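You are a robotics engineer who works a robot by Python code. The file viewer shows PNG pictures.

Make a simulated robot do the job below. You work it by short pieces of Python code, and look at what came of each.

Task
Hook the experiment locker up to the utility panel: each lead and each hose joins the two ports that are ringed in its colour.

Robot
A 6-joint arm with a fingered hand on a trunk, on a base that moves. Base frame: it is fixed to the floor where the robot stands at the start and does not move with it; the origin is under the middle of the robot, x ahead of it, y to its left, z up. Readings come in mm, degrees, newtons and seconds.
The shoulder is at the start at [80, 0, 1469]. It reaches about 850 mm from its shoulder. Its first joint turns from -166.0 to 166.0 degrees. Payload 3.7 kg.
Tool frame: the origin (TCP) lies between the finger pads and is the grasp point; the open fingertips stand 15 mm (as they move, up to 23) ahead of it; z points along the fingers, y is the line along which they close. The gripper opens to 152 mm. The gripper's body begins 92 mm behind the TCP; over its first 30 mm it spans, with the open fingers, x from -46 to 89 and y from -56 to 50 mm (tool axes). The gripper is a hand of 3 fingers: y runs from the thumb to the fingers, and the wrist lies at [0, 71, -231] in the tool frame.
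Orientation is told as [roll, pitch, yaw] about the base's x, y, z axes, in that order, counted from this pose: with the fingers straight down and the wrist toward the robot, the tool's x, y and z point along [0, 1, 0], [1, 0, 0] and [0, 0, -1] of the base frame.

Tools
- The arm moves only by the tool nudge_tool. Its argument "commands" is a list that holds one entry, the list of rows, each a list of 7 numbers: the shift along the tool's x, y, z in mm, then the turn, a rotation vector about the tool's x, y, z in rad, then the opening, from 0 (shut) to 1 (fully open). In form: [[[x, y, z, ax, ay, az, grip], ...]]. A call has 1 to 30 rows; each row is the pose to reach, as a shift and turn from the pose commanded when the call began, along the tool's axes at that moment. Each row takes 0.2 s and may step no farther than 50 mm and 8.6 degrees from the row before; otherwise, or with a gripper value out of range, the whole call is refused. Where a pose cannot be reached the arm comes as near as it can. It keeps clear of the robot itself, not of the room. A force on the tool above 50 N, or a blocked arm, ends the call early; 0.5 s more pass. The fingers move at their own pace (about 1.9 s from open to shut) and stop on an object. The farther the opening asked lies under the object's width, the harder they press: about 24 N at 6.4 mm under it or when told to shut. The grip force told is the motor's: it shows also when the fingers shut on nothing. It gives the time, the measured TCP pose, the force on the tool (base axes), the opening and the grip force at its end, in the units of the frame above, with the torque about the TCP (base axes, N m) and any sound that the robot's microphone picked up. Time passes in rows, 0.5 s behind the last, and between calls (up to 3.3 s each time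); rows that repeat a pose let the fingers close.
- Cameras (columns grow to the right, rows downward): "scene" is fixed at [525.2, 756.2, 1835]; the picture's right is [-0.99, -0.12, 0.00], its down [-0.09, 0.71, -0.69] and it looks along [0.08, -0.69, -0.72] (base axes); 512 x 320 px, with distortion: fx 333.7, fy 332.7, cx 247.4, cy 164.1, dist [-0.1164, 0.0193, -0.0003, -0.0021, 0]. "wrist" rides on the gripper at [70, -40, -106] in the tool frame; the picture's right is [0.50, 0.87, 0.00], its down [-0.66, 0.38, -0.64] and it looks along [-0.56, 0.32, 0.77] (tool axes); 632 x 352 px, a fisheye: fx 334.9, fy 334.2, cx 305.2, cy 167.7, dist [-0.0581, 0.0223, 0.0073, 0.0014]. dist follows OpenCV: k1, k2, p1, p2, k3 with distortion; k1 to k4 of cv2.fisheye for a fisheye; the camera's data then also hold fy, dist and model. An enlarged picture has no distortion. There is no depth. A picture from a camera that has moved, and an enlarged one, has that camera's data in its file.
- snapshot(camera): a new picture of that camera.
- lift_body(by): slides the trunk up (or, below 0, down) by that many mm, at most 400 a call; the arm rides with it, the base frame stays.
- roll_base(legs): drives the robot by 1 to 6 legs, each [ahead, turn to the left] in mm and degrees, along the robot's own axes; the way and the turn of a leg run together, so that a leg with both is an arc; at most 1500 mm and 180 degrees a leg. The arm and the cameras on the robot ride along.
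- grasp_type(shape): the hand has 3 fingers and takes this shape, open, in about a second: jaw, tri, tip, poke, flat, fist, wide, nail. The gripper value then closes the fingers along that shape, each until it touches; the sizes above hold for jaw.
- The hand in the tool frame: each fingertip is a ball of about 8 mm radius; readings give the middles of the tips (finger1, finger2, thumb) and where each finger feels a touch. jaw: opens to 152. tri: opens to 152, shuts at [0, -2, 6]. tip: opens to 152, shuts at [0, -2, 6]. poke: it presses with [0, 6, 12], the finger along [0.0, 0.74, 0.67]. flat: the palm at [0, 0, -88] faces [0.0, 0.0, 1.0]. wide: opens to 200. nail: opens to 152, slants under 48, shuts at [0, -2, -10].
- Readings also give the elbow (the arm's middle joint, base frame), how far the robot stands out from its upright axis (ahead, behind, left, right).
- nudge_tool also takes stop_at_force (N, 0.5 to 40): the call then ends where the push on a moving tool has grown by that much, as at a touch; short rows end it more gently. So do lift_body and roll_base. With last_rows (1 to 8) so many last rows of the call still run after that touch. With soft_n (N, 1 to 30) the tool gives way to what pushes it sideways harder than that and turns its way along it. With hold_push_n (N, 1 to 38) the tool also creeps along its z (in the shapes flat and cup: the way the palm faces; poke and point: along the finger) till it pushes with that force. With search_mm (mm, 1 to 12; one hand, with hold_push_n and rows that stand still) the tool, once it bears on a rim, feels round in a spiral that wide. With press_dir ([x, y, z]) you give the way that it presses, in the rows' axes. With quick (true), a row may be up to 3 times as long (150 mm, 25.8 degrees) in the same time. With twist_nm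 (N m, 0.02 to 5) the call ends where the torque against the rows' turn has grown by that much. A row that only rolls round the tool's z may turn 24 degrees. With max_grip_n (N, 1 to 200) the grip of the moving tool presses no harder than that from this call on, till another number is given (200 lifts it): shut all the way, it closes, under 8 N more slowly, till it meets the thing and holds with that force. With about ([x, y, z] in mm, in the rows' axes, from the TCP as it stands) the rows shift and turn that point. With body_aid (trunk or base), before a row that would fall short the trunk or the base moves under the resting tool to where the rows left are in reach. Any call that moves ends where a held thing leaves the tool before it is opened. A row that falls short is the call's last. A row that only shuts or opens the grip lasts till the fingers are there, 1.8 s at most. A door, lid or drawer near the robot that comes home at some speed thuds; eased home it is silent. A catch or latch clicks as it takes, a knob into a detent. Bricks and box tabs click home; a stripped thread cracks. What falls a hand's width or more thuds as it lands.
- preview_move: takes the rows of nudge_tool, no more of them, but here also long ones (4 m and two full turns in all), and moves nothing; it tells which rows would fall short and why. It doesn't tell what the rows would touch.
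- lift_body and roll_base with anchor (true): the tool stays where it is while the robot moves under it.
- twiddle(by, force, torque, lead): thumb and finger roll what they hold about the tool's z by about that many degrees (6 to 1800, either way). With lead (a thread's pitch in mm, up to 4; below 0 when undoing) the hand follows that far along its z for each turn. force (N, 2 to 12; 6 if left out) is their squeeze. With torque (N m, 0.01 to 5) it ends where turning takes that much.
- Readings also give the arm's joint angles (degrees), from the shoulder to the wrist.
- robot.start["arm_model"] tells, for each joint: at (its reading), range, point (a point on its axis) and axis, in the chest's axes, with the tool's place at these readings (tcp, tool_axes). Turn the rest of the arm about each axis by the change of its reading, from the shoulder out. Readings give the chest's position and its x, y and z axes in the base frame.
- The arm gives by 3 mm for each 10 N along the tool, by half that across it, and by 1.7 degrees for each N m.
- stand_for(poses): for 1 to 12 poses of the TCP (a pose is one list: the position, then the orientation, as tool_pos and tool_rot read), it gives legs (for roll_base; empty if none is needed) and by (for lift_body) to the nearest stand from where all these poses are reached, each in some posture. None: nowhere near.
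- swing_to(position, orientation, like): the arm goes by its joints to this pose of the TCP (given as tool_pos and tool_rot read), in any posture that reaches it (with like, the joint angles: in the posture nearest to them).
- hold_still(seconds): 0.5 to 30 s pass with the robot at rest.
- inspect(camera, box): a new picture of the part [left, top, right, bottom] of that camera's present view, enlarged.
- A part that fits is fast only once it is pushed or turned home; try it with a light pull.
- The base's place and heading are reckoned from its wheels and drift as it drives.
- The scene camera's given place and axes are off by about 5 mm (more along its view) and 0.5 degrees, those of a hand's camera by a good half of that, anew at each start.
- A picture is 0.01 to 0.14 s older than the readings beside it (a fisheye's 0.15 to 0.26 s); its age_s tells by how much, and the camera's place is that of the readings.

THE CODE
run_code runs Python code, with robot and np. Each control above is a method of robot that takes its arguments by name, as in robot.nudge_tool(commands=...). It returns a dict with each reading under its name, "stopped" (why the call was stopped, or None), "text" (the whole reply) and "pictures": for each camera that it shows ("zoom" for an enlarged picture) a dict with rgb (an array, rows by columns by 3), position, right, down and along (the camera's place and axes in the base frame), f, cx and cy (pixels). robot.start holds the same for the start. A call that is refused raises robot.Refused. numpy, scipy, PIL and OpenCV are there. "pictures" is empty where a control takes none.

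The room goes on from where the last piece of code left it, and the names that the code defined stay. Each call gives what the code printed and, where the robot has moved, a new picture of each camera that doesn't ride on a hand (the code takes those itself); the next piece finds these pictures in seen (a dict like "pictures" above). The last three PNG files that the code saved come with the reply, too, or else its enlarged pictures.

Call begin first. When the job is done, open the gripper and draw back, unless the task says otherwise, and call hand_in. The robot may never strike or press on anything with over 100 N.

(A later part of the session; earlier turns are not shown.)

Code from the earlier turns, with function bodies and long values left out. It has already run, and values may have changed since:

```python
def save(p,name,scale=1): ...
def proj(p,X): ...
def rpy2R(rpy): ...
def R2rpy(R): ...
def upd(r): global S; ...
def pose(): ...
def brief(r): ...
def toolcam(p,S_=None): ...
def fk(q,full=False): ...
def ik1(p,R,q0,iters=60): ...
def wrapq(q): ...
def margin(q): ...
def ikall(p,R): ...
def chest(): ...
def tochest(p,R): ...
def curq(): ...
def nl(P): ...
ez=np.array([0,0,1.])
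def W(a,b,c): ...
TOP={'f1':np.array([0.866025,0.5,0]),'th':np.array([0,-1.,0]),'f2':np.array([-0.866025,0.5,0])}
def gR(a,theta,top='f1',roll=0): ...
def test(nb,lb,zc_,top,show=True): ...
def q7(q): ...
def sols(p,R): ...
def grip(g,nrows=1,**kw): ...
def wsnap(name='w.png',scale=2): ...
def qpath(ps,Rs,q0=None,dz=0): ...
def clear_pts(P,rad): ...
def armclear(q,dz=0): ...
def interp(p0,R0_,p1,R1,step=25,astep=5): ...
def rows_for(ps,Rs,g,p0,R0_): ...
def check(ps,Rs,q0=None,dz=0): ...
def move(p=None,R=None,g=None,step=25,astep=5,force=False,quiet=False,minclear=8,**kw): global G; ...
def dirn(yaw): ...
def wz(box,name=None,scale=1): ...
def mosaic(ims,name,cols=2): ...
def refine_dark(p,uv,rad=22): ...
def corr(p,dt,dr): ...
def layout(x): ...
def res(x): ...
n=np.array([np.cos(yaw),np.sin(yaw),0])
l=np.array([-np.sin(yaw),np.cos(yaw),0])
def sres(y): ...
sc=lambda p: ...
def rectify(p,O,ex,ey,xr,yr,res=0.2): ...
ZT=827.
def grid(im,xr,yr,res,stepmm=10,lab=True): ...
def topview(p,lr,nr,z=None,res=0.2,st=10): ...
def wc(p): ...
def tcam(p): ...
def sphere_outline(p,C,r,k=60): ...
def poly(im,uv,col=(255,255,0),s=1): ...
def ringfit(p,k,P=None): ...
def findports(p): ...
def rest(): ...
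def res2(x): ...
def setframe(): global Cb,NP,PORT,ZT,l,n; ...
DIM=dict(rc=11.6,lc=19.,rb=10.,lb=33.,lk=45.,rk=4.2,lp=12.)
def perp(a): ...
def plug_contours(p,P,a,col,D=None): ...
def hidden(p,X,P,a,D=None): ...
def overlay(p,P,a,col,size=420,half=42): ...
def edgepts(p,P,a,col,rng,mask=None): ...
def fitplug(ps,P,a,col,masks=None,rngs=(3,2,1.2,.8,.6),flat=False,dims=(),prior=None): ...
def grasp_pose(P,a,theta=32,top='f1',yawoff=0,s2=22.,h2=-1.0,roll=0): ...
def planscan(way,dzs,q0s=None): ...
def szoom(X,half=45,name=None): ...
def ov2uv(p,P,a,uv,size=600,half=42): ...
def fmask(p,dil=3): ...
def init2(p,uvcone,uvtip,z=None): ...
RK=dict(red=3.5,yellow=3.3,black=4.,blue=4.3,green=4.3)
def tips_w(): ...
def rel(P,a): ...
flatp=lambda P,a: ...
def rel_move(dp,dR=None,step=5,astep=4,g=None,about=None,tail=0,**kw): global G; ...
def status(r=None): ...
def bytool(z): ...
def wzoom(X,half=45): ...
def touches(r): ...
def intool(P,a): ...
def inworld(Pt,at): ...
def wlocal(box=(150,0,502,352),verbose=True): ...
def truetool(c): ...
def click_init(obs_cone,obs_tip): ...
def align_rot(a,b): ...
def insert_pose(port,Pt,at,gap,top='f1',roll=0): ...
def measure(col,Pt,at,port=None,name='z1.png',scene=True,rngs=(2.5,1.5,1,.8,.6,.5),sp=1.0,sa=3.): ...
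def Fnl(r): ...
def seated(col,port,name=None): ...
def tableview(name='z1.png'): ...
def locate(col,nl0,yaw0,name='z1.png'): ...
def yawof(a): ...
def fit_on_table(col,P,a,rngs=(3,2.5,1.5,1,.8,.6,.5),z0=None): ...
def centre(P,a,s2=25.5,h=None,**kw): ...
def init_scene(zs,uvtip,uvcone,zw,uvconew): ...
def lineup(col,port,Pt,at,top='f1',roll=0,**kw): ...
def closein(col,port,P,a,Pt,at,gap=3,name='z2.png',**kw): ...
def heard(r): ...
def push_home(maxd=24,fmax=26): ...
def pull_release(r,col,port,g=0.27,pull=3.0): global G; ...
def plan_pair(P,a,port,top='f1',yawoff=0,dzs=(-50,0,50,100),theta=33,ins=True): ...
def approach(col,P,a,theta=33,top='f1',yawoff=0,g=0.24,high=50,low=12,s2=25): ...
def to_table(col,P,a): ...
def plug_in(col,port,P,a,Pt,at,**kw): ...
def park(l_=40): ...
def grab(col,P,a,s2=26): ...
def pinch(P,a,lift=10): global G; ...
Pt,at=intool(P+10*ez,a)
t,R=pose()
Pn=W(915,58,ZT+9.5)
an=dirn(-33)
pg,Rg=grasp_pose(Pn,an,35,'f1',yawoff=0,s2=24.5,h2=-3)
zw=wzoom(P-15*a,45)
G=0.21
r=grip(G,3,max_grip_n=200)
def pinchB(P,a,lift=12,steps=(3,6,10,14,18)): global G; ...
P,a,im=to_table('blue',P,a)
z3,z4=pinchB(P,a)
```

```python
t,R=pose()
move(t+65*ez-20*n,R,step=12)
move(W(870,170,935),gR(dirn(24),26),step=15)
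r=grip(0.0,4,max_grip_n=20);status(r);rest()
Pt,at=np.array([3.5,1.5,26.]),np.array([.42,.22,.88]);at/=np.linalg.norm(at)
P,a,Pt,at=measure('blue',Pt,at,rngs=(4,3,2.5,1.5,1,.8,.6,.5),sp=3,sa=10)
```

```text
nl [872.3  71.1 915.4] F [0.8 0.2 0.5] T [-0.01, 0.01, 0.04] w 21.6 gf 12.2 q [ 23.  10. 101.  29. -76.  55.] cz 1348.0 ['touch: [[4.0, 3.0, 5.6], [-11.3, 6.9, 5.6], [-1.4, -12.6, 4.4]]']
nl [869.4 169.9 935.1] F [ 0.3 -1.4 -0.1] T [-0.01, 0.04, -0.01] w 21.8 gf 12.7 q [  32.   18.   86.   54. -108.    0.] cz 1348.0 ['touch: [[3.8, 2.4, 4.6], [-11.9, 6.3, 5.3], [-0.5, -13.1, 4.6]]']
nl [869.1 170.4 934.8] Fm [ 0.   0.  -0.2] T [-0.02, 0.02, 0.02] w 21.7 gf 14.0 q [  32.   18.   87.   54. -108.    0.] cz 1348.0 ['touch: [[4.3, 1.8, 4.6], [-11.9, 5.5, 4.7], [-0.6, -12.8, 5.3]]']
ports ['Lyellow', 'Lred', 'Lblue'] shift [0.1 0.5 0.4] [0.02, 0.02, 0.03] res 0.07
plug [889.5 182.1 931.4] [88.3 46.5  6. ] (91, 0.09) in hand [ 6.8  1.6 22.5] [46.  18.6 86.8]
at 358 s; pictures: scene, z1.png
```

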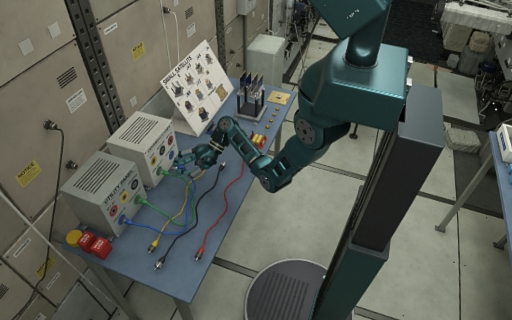

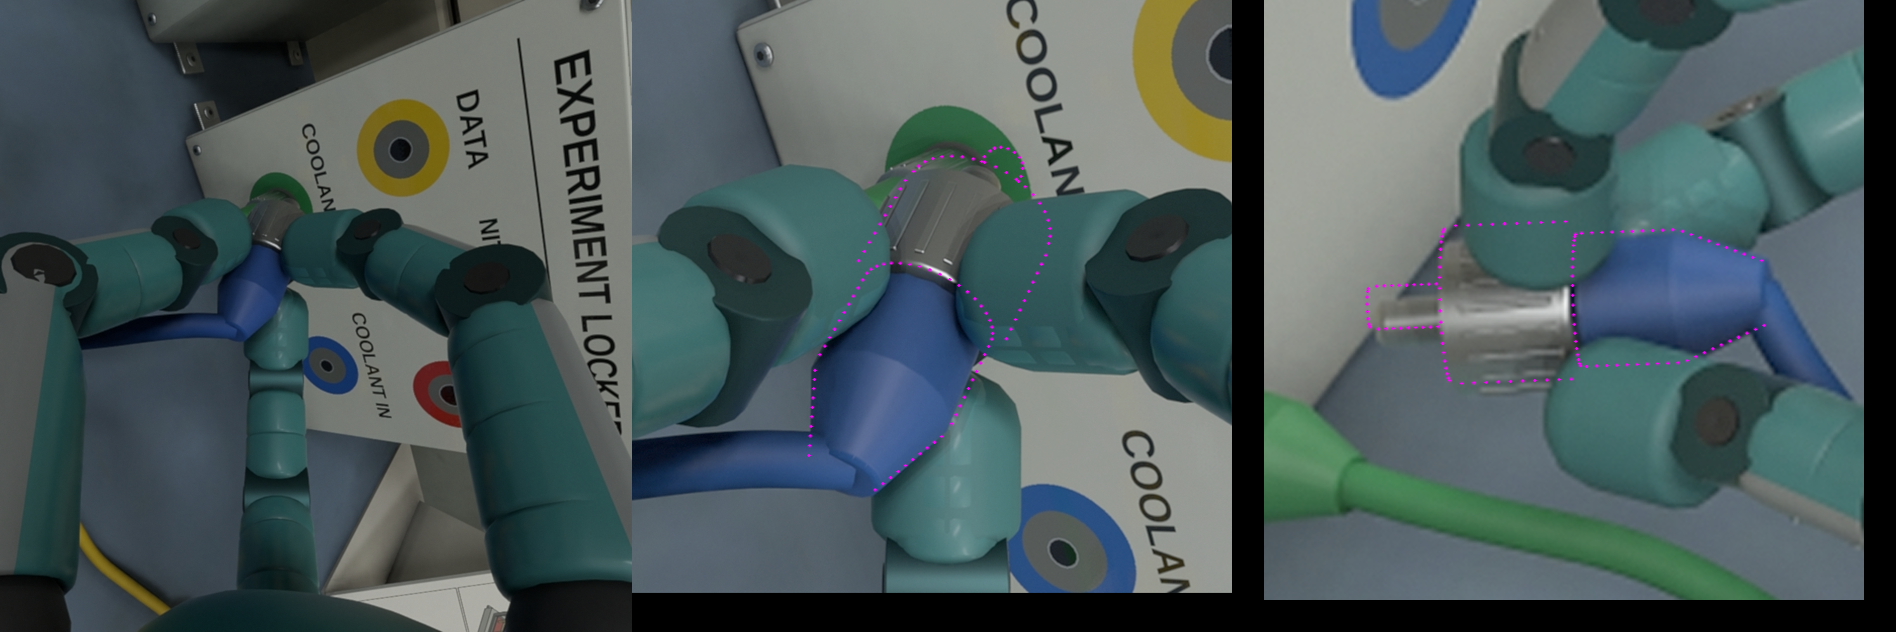

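```python
def score(ps,ms,P,a,col):
    sc_=[]
    for p,m in zip(ps,ms):
        E=edgepts(p,P,a,col,0.8,m);cs=plug_contours(p,P,a,col);uvs=[proj(p,X) for _,X in cs]
        tot=0
        for (nm,X),uv in zip(cs,uvs):
            ok=~hidden(p,X,P,a);u=np.clip(uv.round().astype(int),0,[m.shape[1]-1,m.shape[0]-1]);tot+=(ok&~m[u[:,1],u[:,0]]).sum()
        good=sum(abs((uvs[j][i]-q)@nr/ppm)<0.25 for j,i,q,nr,ppm in E);sc_.append((good,tot))
    return sc_
def measure_multi(col,Pt,at,name='z1.png'):
    DIM['rk']=RK[col]
    y,cw=wlocal();tt,RR=truetool(cw);P0,a0=tt+RR@Pt,RR@at
    zw=corr(wzoom(P0-15*a0,40),y[:3],y[3:]);zs=szoom(P0-10*a0,40);ps=[zw,zs];ms=[fmask(zw),fmask(zs,2)]
    up=TOP['f1'];lf=np.array([.5,-.866,0]);out=[]
    piv=np.array([0,0,6.])-7*up
    for th in(12,19,26,33):
        for yw in(-7,0,7):
            at_=np.cos(np.radians(th))*np.array([0,0,1.])+np.sin(np.radians(th))*up+np.tan(np.radians(yw))*lf;at_/=np.linalg.norm(at_)
            P0,a0=tt+RR@(piv+23.5*at_),RR@at_
            pr=lambda P,a:list((P-22*a-(P0-22*a0))*0.1)+list((a-a0)*1.5)
            P,a,e=fitplug(ps,P0,a0,col,ms,rngs=(3,2,1.2,.7,.5),prior=pr);s=score(ps,ms,P,a,col)
            out.append((sum(g-0.4*t for g,t in s),P,a,s))
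    out.sort(key=lambda o:-o[0])
    for o in out[:4]: print(round(o[0]),o[3],RR.T@(o[1]-tt),RR.T@o[2]*100)
    _,P,a,_=out[0]
    mosaic([overlay(p,P,a,col,600) for p in ps],name,2)
    return P,a,RR.T@(P-tt),RR.T@a
rel_move(-12*l+25*ez,step=8,tail=2)
P,a,Pt,at=measure_multi('blue',Pt,at)
```

```text
nl [870.1 156.3 959.4] Fm [-0.3  0.2 -0.4] T [0.01, 0.01, 0.03] w 22.4 gf 14.5 q [  33.   20.   89.   55. -111.    3.] cz 1348.0 ['touch: [[5.1, 2.7, 5.2], [-12.5, 5.9, 5.7], [-1.3, -13.4, 4.6]]']
ports ['Lyellow', 'Lred'] shift [0.3 1.5 0.7] [0.12, 0.04, -0.0] res 0.03
43 [(np.int64(39), np.int64(58)), (np.int64(52), np.int64(61))] [ 2.4  0.9 24.4] [33.4 16.7 92.8]
43 [(np.int64(40), np.int64(58)), (np.int64(51), np.int64(61))] [ 2.4  0.9 24.4] [33.3 16.7 92.8]
43 [(np.int64(38), np.int64(58)), (np.int64(53), np.int64(61))] [ 2.4  0.9 24.5] [33.8 16.6 92.6]
42 [(np.int64(39), np.int64(58)), (np.int64(51), np.int64(61))] [ 2.4  0.9 24.4] [33.5 16.7 92.7]
at 360 s; pictures: scene, z1.png
```

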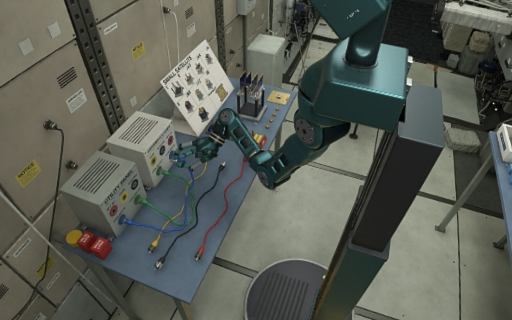

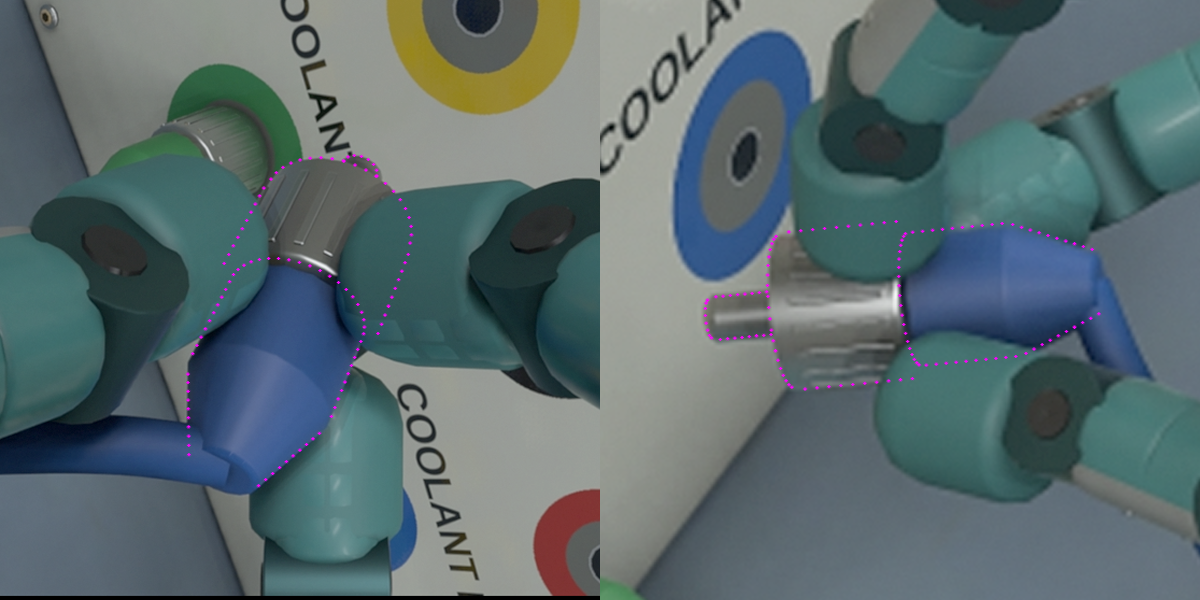

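```python
p1,R1=insert_pose('Lblue',Pt,at,22)
move(p1-30*n+50*ez,R1,step=15)
P,a,Pt,at=lineup('blue','Lblue',Pt,at)
P,a,Pt,at=closein('blue','Lblue',P,a,Pt,at)
```

```text
nl [889.2  78.5 930.5] F [ 0.3 -0.2 -1. ] T [0.02, -0.03, -0.01] w 22.5 gf 13.7 q [ 36.  15.  87.  53. -88.   9.] cz 1348.0 ['touch: [[4.5, 2.5, 4.7], [-12.1, 6.0, 4.8], [-0.4, -13.0, 5.0]]']
nl [898.   79.4 887.1] F [ 0.2 -0.3 -0.1] T [0.01, -0.02, -0.01] w 22.5 gf 14.2 q [ 35.  16.  77.  53. -81.   2.] cz 1348.0 ['touch: [[4.1, 1.5, 4.6], [-12.4, 6.0, 4.6], [-1.4, -13.1, 4.7]]']
nl [920.1  78.3 881.6] F [-0.6 -0.1 -0.4] T [0.02, -0.01, 0.01] w 22.1 gf 13.7 q [ 34.  20.  69.  54. -77.  -0.] cz 1348.0 ['touch: [[3.9, 1.7, 5.4], [-12.5, 5.9, 4.8], [-1.1, -13.7, 4.7]]']
ports ['Lred', 'Lblue'] shift [ 0.5  0.3 -0.8] [-0.01, -0.03, -0.08] res 0.03
plug [944.2  78.1 873.1] [100.   -1.8  -2.4] (116, 0.08) in hand [ 1.9  0.8 25.1] [30.7 16.9 93.7]
tip-port [-11.2   0.1   0.1] face-port [-22.    0.3   0.3]
nl [928.5  77.2 879.6] Fm [-0.2  0.2 -0.6] T [-0.01, 0.02, 0.05] w 22.5 gf 14.5 q [ 34.  22.  65.  55. -77.  -4.] cz 1348.0 ['touch: [[4.2, 3.1, 5.1], [-12.0, 4.9, 4.9], [-1.0, -12.8, 6.0]]']
ports ['Lred', 'Lblue'] shift [-0.4  0.1 -0.5] [-0.04, -0.03, -0.03] res 0.02
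plug [951.9  77.7 872.6] [100.    2.1   1.2] (118, 0.12) in hand [ 2.4  0.9 24.6] [33.1 16.5 92.9]
tip-port [-3.4  0.  -0.1] face-port [-14.2  -0.2  -0.2]
at 366 s; pictures: scene, z1.png, z2.png
```

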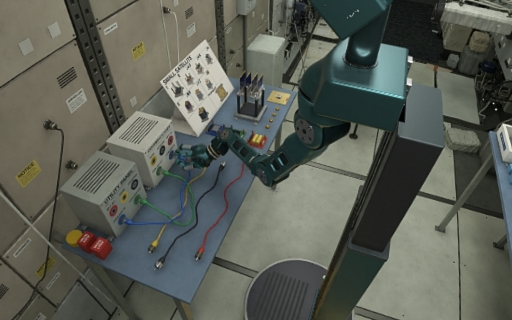

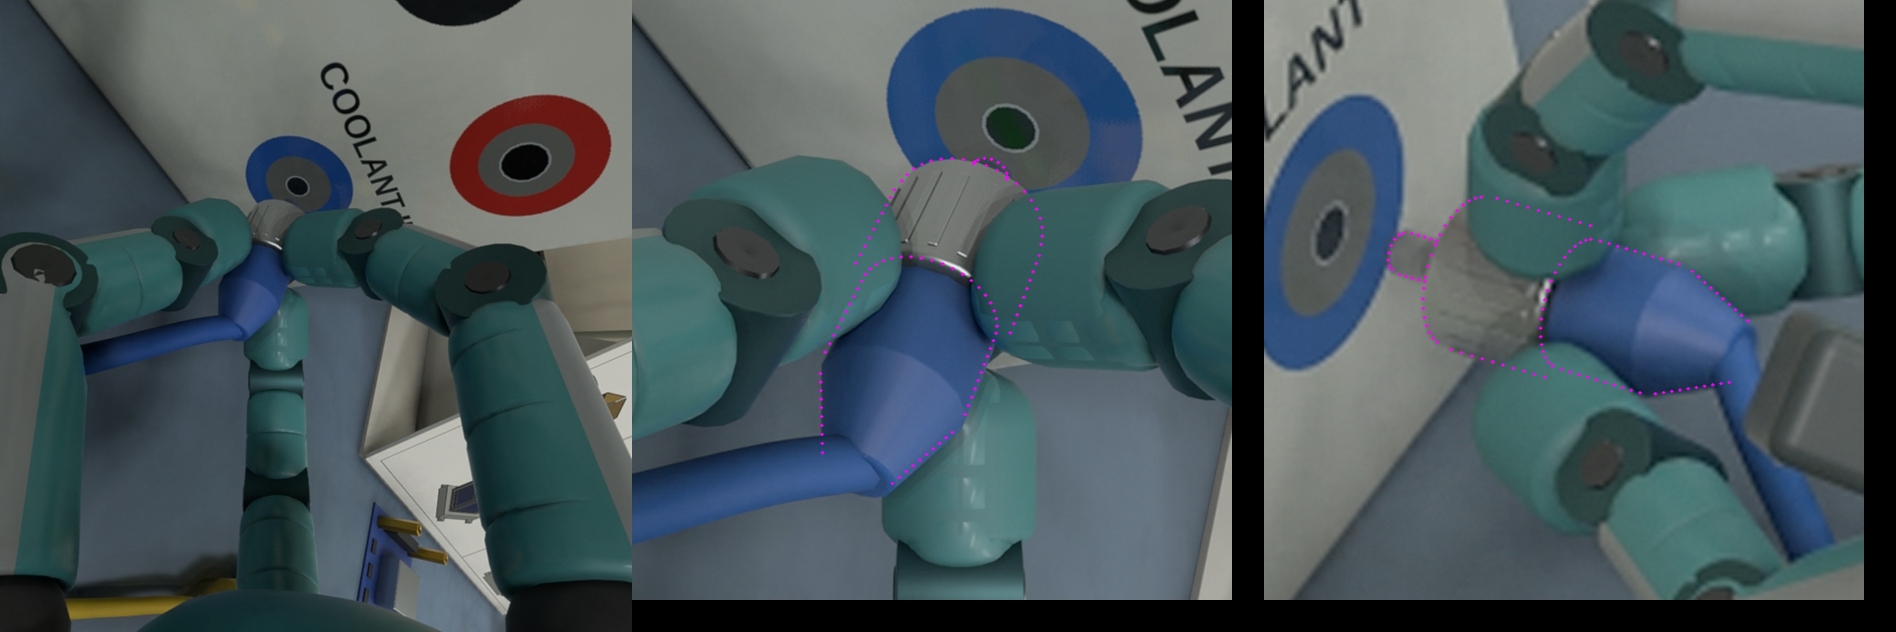

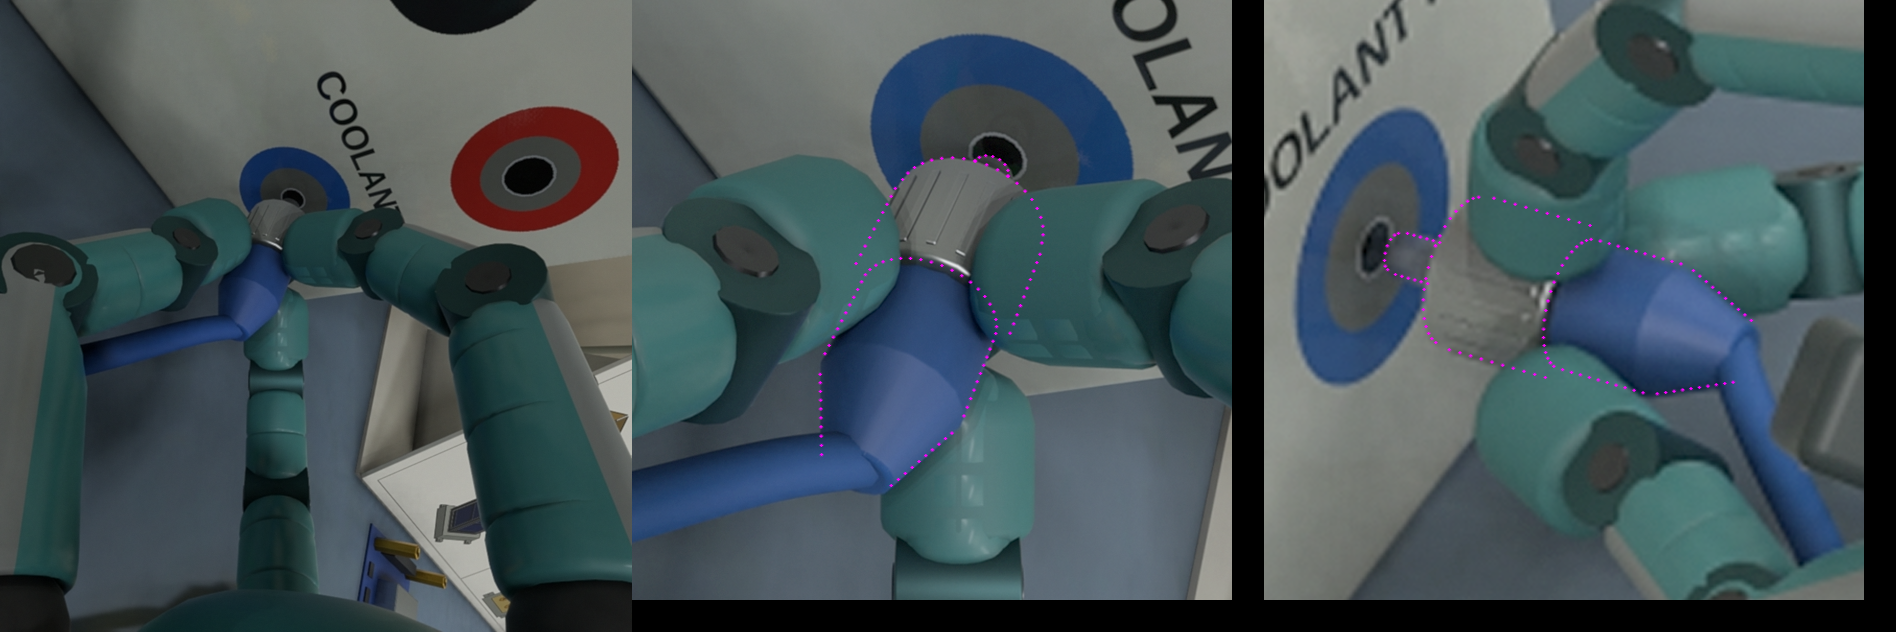

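```python
r,ok,P,a,Pt,at=plug_in('blue','Lblue',P,a,Pt,at)
if ok: pull_release(r,'blue','Lblue')
else: mosaic([seated('blue','Lblue')],'z2.png',1)
```

```text
nl [934.9  76.5 879.9] F [-2.3  0.6 -0.1] T [-0.01, 0.03, 0.01] w 22.9 gf 20.1 q [ 33.  23.  63.  55. -76.  -4.] cz 1348.0 ['touch: [[3.3, 2.0, 6.2], [-11.8, 5.2, 3.5], [-0.9, -12.4, 4.3]]', "stopped in row 12: the force on the tool changed by as much as was asked; the commanded pose now lies on the row's line, as far along as the tool got"]
nl [934.3  75.8 879.8] Fm [-1.7  1.5  0.1] T [-0.01, 0.0, 0.06] w 22.9 gf 18.8 q [ 33.  23.  63.  55. -76.  -5.] cz 1348.0 ['touch: [[4.6, 3.1, 6.3], [-11.9, 5.1, 4.1], [-1.2, -12.9, 3.7]]']
ports ['Lred', 'Lblue'] shift [ 0.4  0.8 -0.1] [-0.02, 0.01, -0.19] res 0.06
plug [957.9  77.7 873. ] [99.9  1.1 -3.8] (102, 0.07) in hand [ 2.3  0.  24.1] [27.9 14.9 94.9]
tip-port [ 2.5 -0.1 -0.2] face-port [-8.3 -0.2  0.2]
nl [935.7  75.3 880.9] Fm [-4.8  1.9  0.7] T [0.04, -0.01, 0.07] w 22.8 gf 20.1 q [ 33.  23.  62.  55. -76.  -5.] cz 1349.5 ['touch: [[4.7, 3.2, 6.4], [-11.6, 5.0, 3.9], [-1.1, -13.1, 4.6]]']
nl [937.3  76.4 879.9] Fm [-7.7  1.3  1. ] T [0.07, 0.03, 0.06] w 22.9 gf 19.8 q [ 33.  24.  62.  55. -76.  -5.] cz 1349.3 ['touch: [[5.0, 2.7, 7.4], [-12.6, 5.4, 3.6], [-1.2, -13.0, 3.7]]']
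nl [937.9  76.7 880. ] Fm [-11.6   0.9   1.9] T [0.01, -0.01, 0.08] w 23.4 gf 20.3 q [ 33.  24.  61.  55. -75.  -5.] cz 1348.5 ['touch: [[4.4, 2.7, 6.6], [-12.2, 4.7, 4.0], [-1.8, -12.8, 4.1]]']
nl [939.3  75.5 880.2] Fm [-15.1   1.    2.1] T [0.02, -0.01, 0.04] w 23.5 gf 19.7 q [ 33.  24.  60.  55. -75.  -5.] cz 1348.4 ['touch: [[5.1, 3.5, 7.2], [-12.3, 5.3, 4.0], [-1.4, -12.8, 4.1]]']
nl [943.3  76.5 878.9] Fm [-14.1   2.4   1.3] T [0.04, 0.01, 0.01] w 23.6 gf 20.0 q [ 32.  25.  59.  55. -75.  -5.] cz 1348.6 ['touch: [[4.9, 3.7, 7.4], [-12.1, 5.2, 3.9], [-1.0, -12.5, 3.6]]', 'heard: snap']
nl [942.5  77.8 880.3] Fm [-4.5  1.5  0.7] T [0.01, -0.02, -0.01] w 23.0 gf 20.0 q [ 33.  24.  60.  56. -75.  -5.] cz 1348.6 ['touch: [[5.0, 3.1, 6.4], [-11.7, 4.4, 3.8], [-0.7, -12.9, 4.8]]']
nl [941.8  75.6 879. ] Fm [ 3.6  0.7 -0.2] T [0.0, -0.04, 0.04] w 22.1 gf 19.9 q [ 33.  24.  61.  56. -75.  -5.] cz 1349.1 ['touch: [[5.4, 2.3, 6.1], [-11.3, 5.2, 4.4], [-0.7, -12.7, 5.1]]']
Lblue face-port [-0.9 -0.   0. ] [99.8 -0.7 -5.6] (54, 0.07)
nl [939.   76.8 879.6] Fm [1.  0.2 0.2] T [-0.03, -0.01, 0.01] w 40.6 gf 0.0 q [ 33.  24.  62.  55. -75.  -5.] cz 1348.3 []
nl [927.7  77.5 882.8] F [ 0.8 -0.6  0.2] T [0.03, 0.02, 0.0] w 40.8 gf 0.0 q [ 34.  21.  66.  55. -77.  -3.] cz 1348.3 []
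nl [907.3  77.3 907.5] F [0.2 0.8 0.8] T [0.06, -0.06, 0.02] w 40.8 gf 0.1 q [ 35.  18.  77.  54. -83.   2.] cz 1348.3 []
Lblue face-port [2.2 0.  0. ] [99.  11.   8.8] (92, 0.09)
at 385 s; pictures: scene, z1.png, z2.png
```

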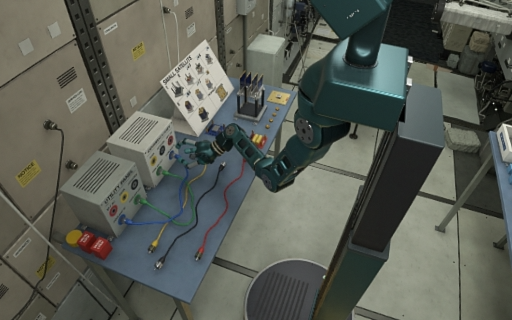

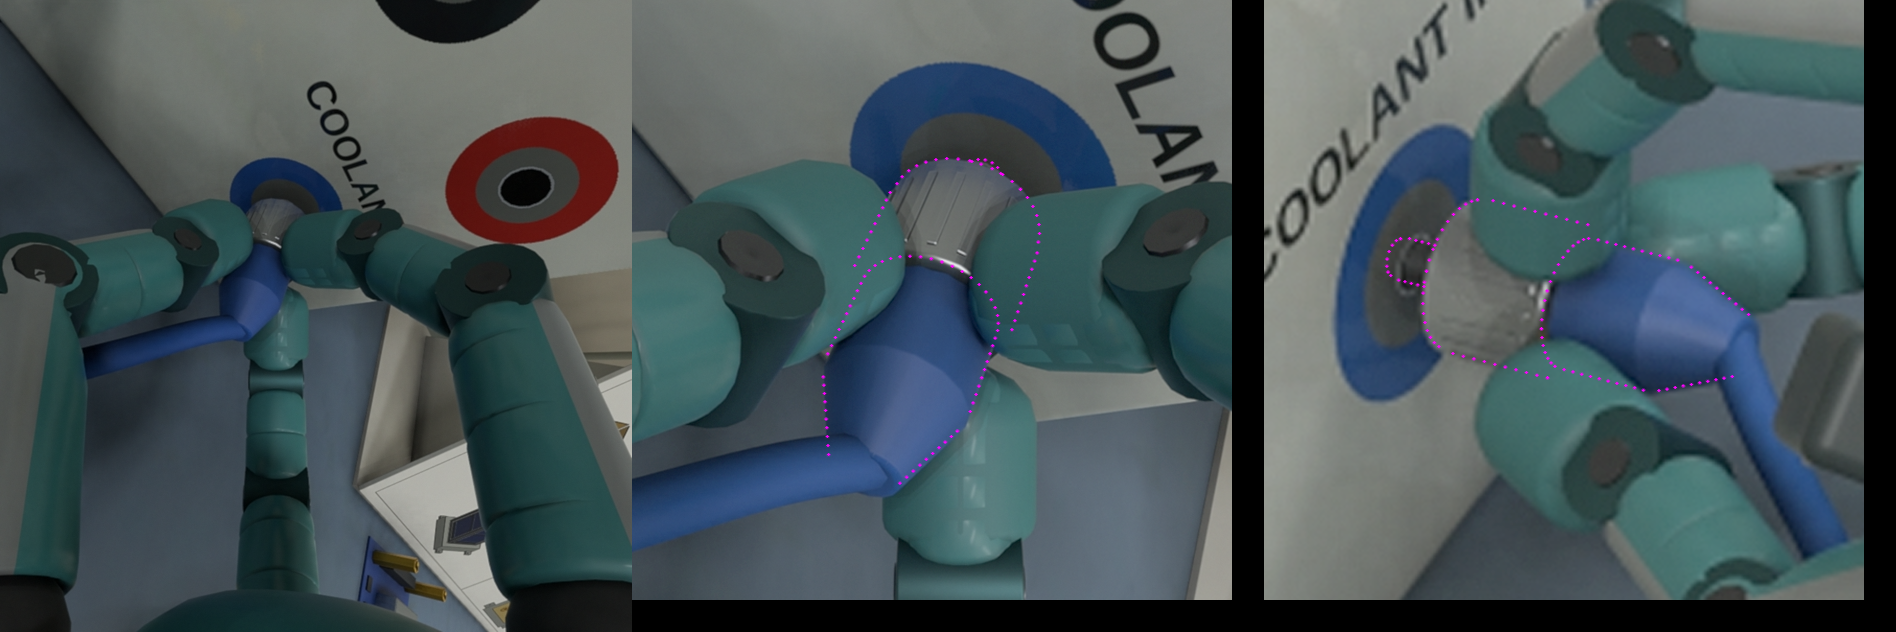

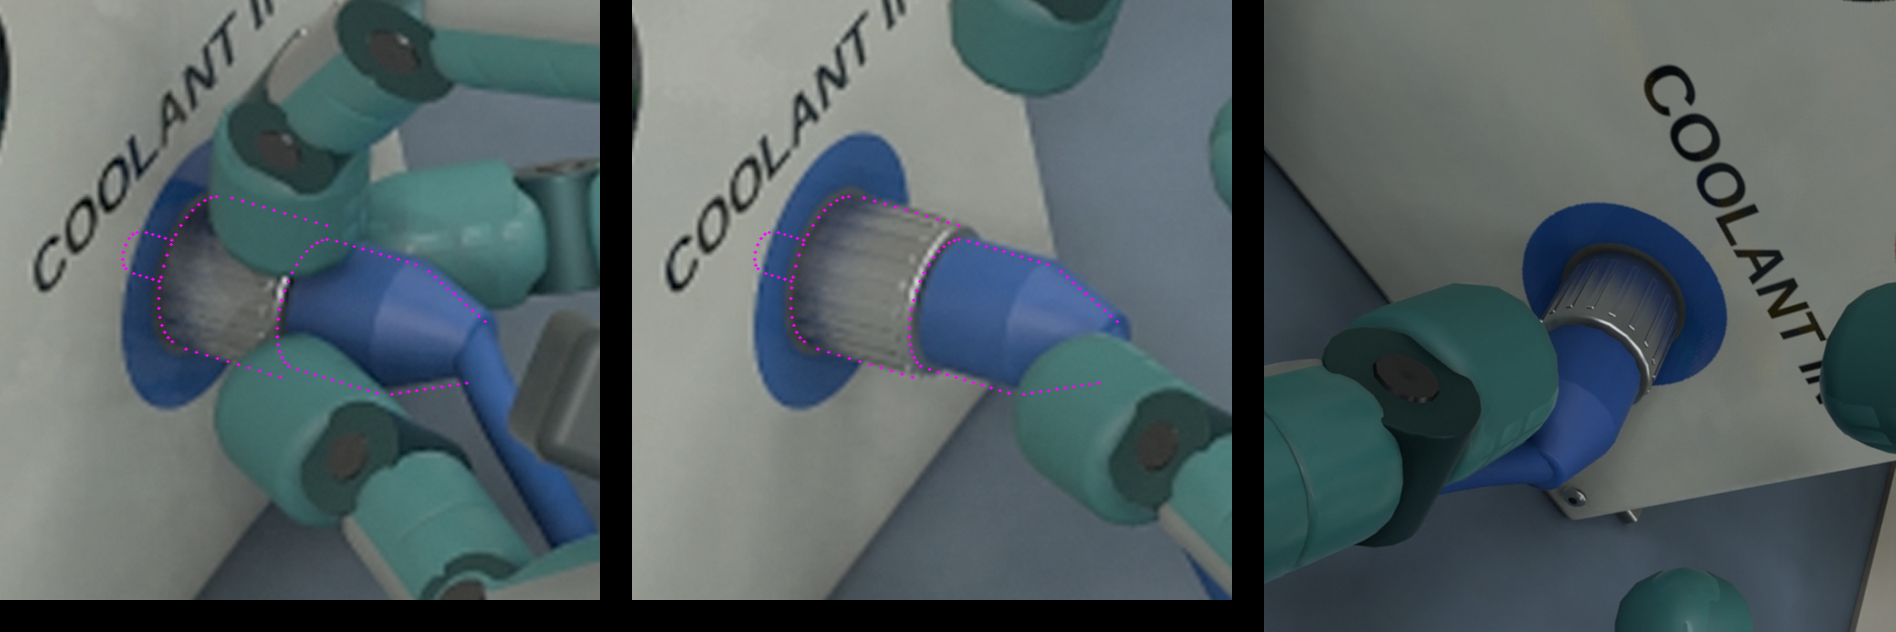

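```python
park(0)
r=robot.inspect(camera='scene',box=[95,140,235,285]);save(r['pictures']['zoom'],'z2.png',2)
```

```text
nl [ 877.    77.1 1001.3] F [ 0.4 -0.1 -0.5] T [0.0, 0.01, 0.02] w 40.8 gf 0.0 q [ 38.  16. 101.  55. -97.  18.] cz 1348.3 []
nl [ 828.8   -0.3 1038.8] F [ 0.6  0.4 -0.7] T [-0.01, 0.0, 0.04] w 40.8 gf 0.1 q [  36.   17.  119.   35. -100.   59.] cz 1348.3 []
at 389 s; pictures: scene, z1.png, z2.png
```

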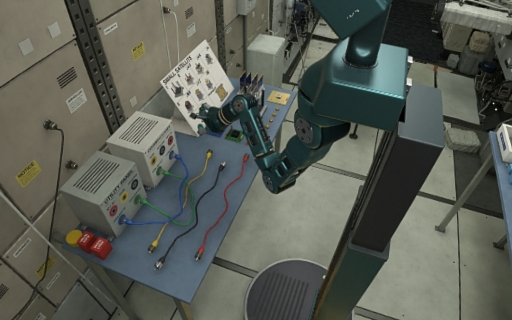

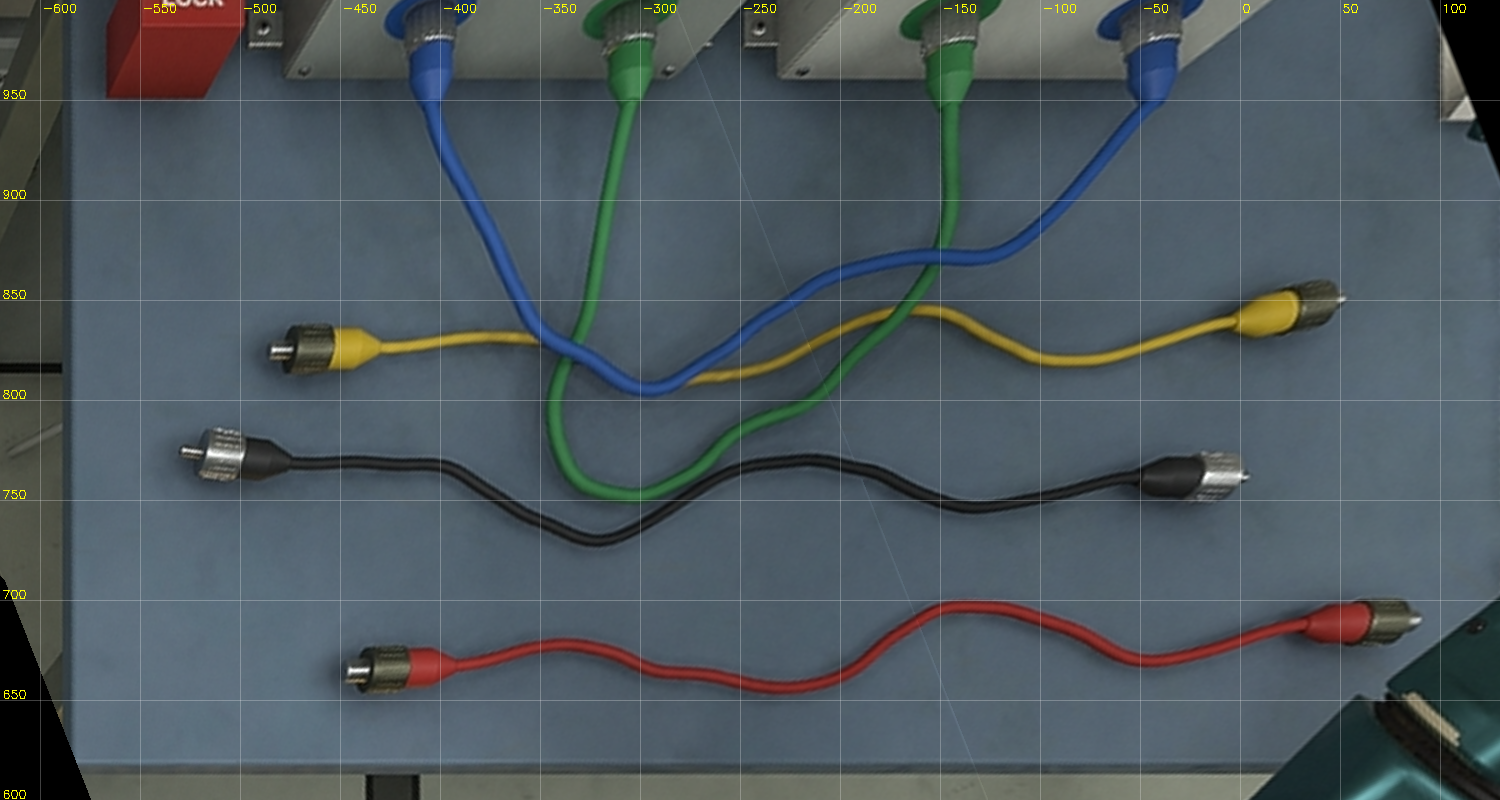

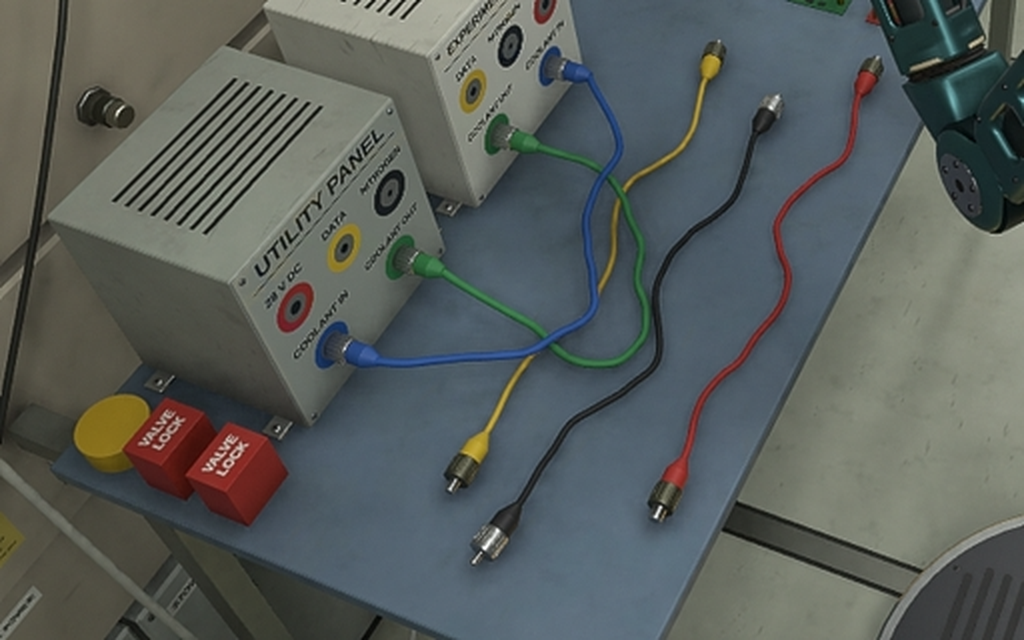

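```python
P,a=locate('yellow',(848,-41),-76,'z2.png')
P,a=approach('yellow',P,a,33,g=0.22,high=70,low=12)
```

```text
yellow [846.4 -35.8 835.8] yaw -77.4 (110, 0.06)
nl [841.9 -11.5 915.3] F [-0.1 -1.5 -1.4] T [0.01, -0.02, -0.03] w 33.5 gf 0.1 q [ 15.  15.  92. -11. -62. 106.] cz 1348.3 []
nl [841.7 -13.5 871.7] F [ 0.6 -0.2  0.4] T [0.01, 0.0, 0.03] w 33.5 gf 0.1 q [ 16.  14.  84. -11. -52. 107.] cz 1348.3 []
nl [841.  -12.8 855.8] F [ 0.4 -0.1 -0.8] T [-0.01, 0.0, -0.01] w 33.5 gf 0.0 q [ 16.  14.  80. -11. -49. 107.] cz 1348.3 []
plug [849.2 -39.2 832.1] yaw -77.0 (83, 0.09) tips rel [[-9.4, -2.1, 41.1], [-29.2, -23.6, 9.9], [-29.4, 19.1, 10.1]]
at 394 s; pictures: scene, z2.png, z1.png
```

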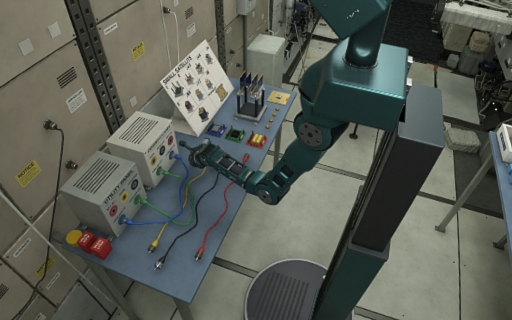

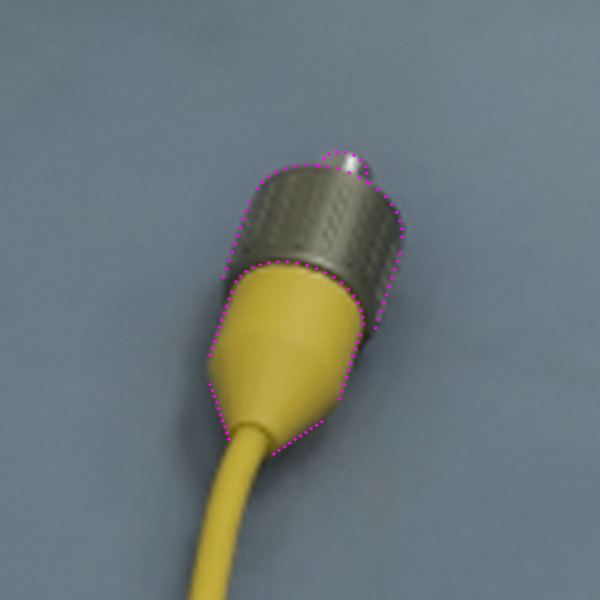

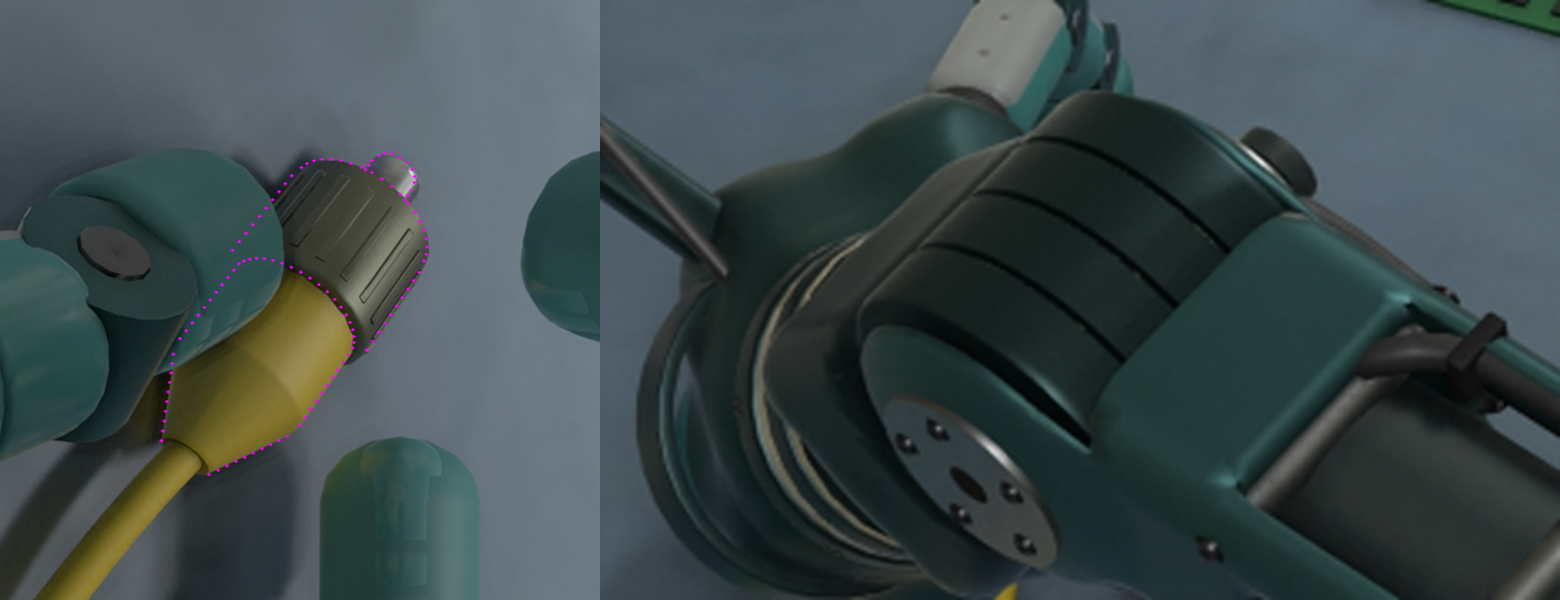

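```python
def grab(col,P,a,s2=26):
    centre(P,a,s2=s2,h=4)
    P,a,im0=fit_on_table(col,P,a,z0=833)
    m=rel(P,a)[1:].mean(0)
    if abs(m[1])>1.5 or abs(m[0]+s2)>1.5: centre(P,a,s2=s2,h=3)
    P,a,im=to_table(col,P,a)
    h=rel(P,a)[1:,2]
    if h.max()>-1.5:
        print('tips too high',h);mosaic([im0,im],'z1.png',2);return P,a
    z3,z4=pinchB(P,a)
    mosaic([im0,im,z3,z4],'z1.png',2)
    return P,a
P,a=grab('yellow',P,a)
```

```text
nl [844.5 -14.6 849. ] F [0.2 0.1 0.2] T [-0.01, -0.04, -0.04] w 33.5 gf 0.0 q [ 16.  15.  78. -11. -48. 108.] cz 1348.3 []
plug [849.9 -39.4 831.3] yaw -77.1 (94, 0.09) tips rel [[-7.2, 0.2, 35.0], [-27.0, -21.3, 3.8], [-27.3, 21.5, 4.0]]
nl [844.6 -14.6 849.2] Fm [ 0.  -0.2  0.4] T [0.01, -0.01, 0.0] w 26.8 gf 0.0 q [ 16.  15.  78. -11. -48. 108.] cz 1348.3 []
nl [844.3 -14.6 845.5] Fm [-0.  -0.2  0.2] T [0.01, 0.03, 0.01] w 27.6 gf 0.1 q [ 16.  15.  77. -11. -47. 108.] cz 1348.3 []
nl [844.4 -13.6 843.2] Fm [0.2 0.2 0.1] T [-0.04, 0.0, 0.0] w 27.6 gf 0.0 q [ 16.  15.  76. -11. -46. 108.] cz 1348.3 []
nl [843.9 -14.3 842.2] Fm [-0.   0.1  0.6] T [0.02, -0.02, 0.0] w 27.8 gf 0.2 q [ 16.  15.  76. -11. -46. 108.] cz 1348.3 ['touch: [-, -, [-4.6, -21.5, 12.6]]']
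nl [843.8 -14.  842. ] Fm [0.3 0.1 2.4] T [-0.03, -0.03, -0.05] w 27.9 gf 0.0 q [ 16.  15.  76. -12. -46. 109.] cz 1348.3 ['touch: [-, [-24.3, 8.8, 10.3], [-6.0, -22.2, 14.7]]']
nl [844.  -14.1 841.7] Fm [-1.2  0.9  6.3] T [0.01, -0.01, 0.04] w 28.4 gf 0.1 q [ 16.  15.  76. -11. -45. 108.] cz 1348.3 ['touch: [-, [-26.3, 10.8, 11.7], [-5.1, -23.3, 14.9]]']
plug [847.2 -38.2 832.2] yaw -82.1 (90, 0.12) tips rel [[-7.6, 1.5, 25.3], [-23.8, -19.1, -2.6], [-26.7, 19.4, -2.3]]
nl [844.  -15.7 839.7] Fm [0.2 0.5 3.4] T [-0.06, 0.05, 0.02] w 26.1 gf 10.0 q [ 16.  15.  75. -12. -45. 109.] cz 1348.7 ['touch: [[5.1, 5.5, 8.0], [-13.1, 6.5, 5.4], [-2.5, -14.0, 5.0]]']
[[9.9, 5.5, 2.5], [-15.3, 9.5, 4.7], [-0.3, -19.7, 4.7]]
nl [845.  -15.1 850.7] Fm [ 0.3  0.2 -0.2] T [0.04, -0.01, 0.01] w 26.4 gf 5.7 q [ 16.  15.  78. -11. -48. 108.] cz 1348.7 ['touch: [-, [-11.1, 4.6, 3.6], [-1.8, -14.7, 4.6]]']
[[11.6, 5.8, 2.5], [-16.8, 9.3, 4.5], [0.0, -19.7, 5.8]]
nl [844.9 -15.1 850.6] Fm [ 0.2 -0.1 -0.3] T [-0.01, 0.0, -0.01] w 26.4 gf 3.3 q [ 16.  15.  78. -11. -48. 108.] cz 1348.7 ['touch: [-, [-11.8, 4.8, 5.3], [-1.4, -13.8, 3.1]]']
[[14.1, 8.0, 3.6], [-16.8, 9.3, 4.5], [0.0, -19.7, 5.8]]
nl [844.9 -15.1 850.6] Fm [ 0.  -0.1 -0.3] T [0.0, 0.0, 0.02] w 25.9 gf 2.7 q [ 16.  15.  78. -11. -48. 108.] cz 1348.7 ['touch: [-, [-12.2, 5.2, 5.0], [-2.2, -14.7, 4.8]]']
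[[14.1, 8.0, 3.6], [-17.3, 10.6, 5.9], [0.0, -19.7, 5.8]]
nl [844.9 -15.1 850.6] Fm [-0.1  0.2 -0.4] T [-0.03, 0.0, 0.04] w 23.7 gf 4.5 q [ 16.  15.  78. -11. -48. 108.] cz 1348.7 ['touch: [-, [-12.4, 4.5, 5.0], [-2.3, -14.2, 3.6]]']
[[11.9, 6.6, 4.2], [-17.3, 10.6, 5.9], [0.3, -19.9, 5.9]]
nl [844.9 -15.1 850.6] Fm [ 0.2 -0.1 -0.3] T [0.02, 0.04, 0.03] w 23.0 gf 9.7 q [ 16.  15.  78. -11. -48. 108.] cz 1348.7 ['touch: [[5.0, 4.2, 6.8], [-11.1, 6.0, 5.5], [-0.7, -13.2, 4.0]]']
[[9.2, 4.1, 1.5], [-16.3, 9.4, 6.1], [-0.1, -18.8, 5.7]]
nl [844.9 -15.1 850.6] Fm [-0.   0.1 -0.6] T [0.03, 0.02, 0.05] w 22.9 gf 13.1 q [ 16.  15.  78. -11. -48. 108.] cz 1348.7 ['touch: [[4.4, 3.4, 7.1], [-12.4, 5.9, 5.8], [-0.6, -13.7, 4.6]]']
[[9.2, 4.1, 1.5], [-15.2, 8.8, 5.0], [-0.1, -18.8, 5.7]]
at 414 s; pictures: scene, z1.png
```

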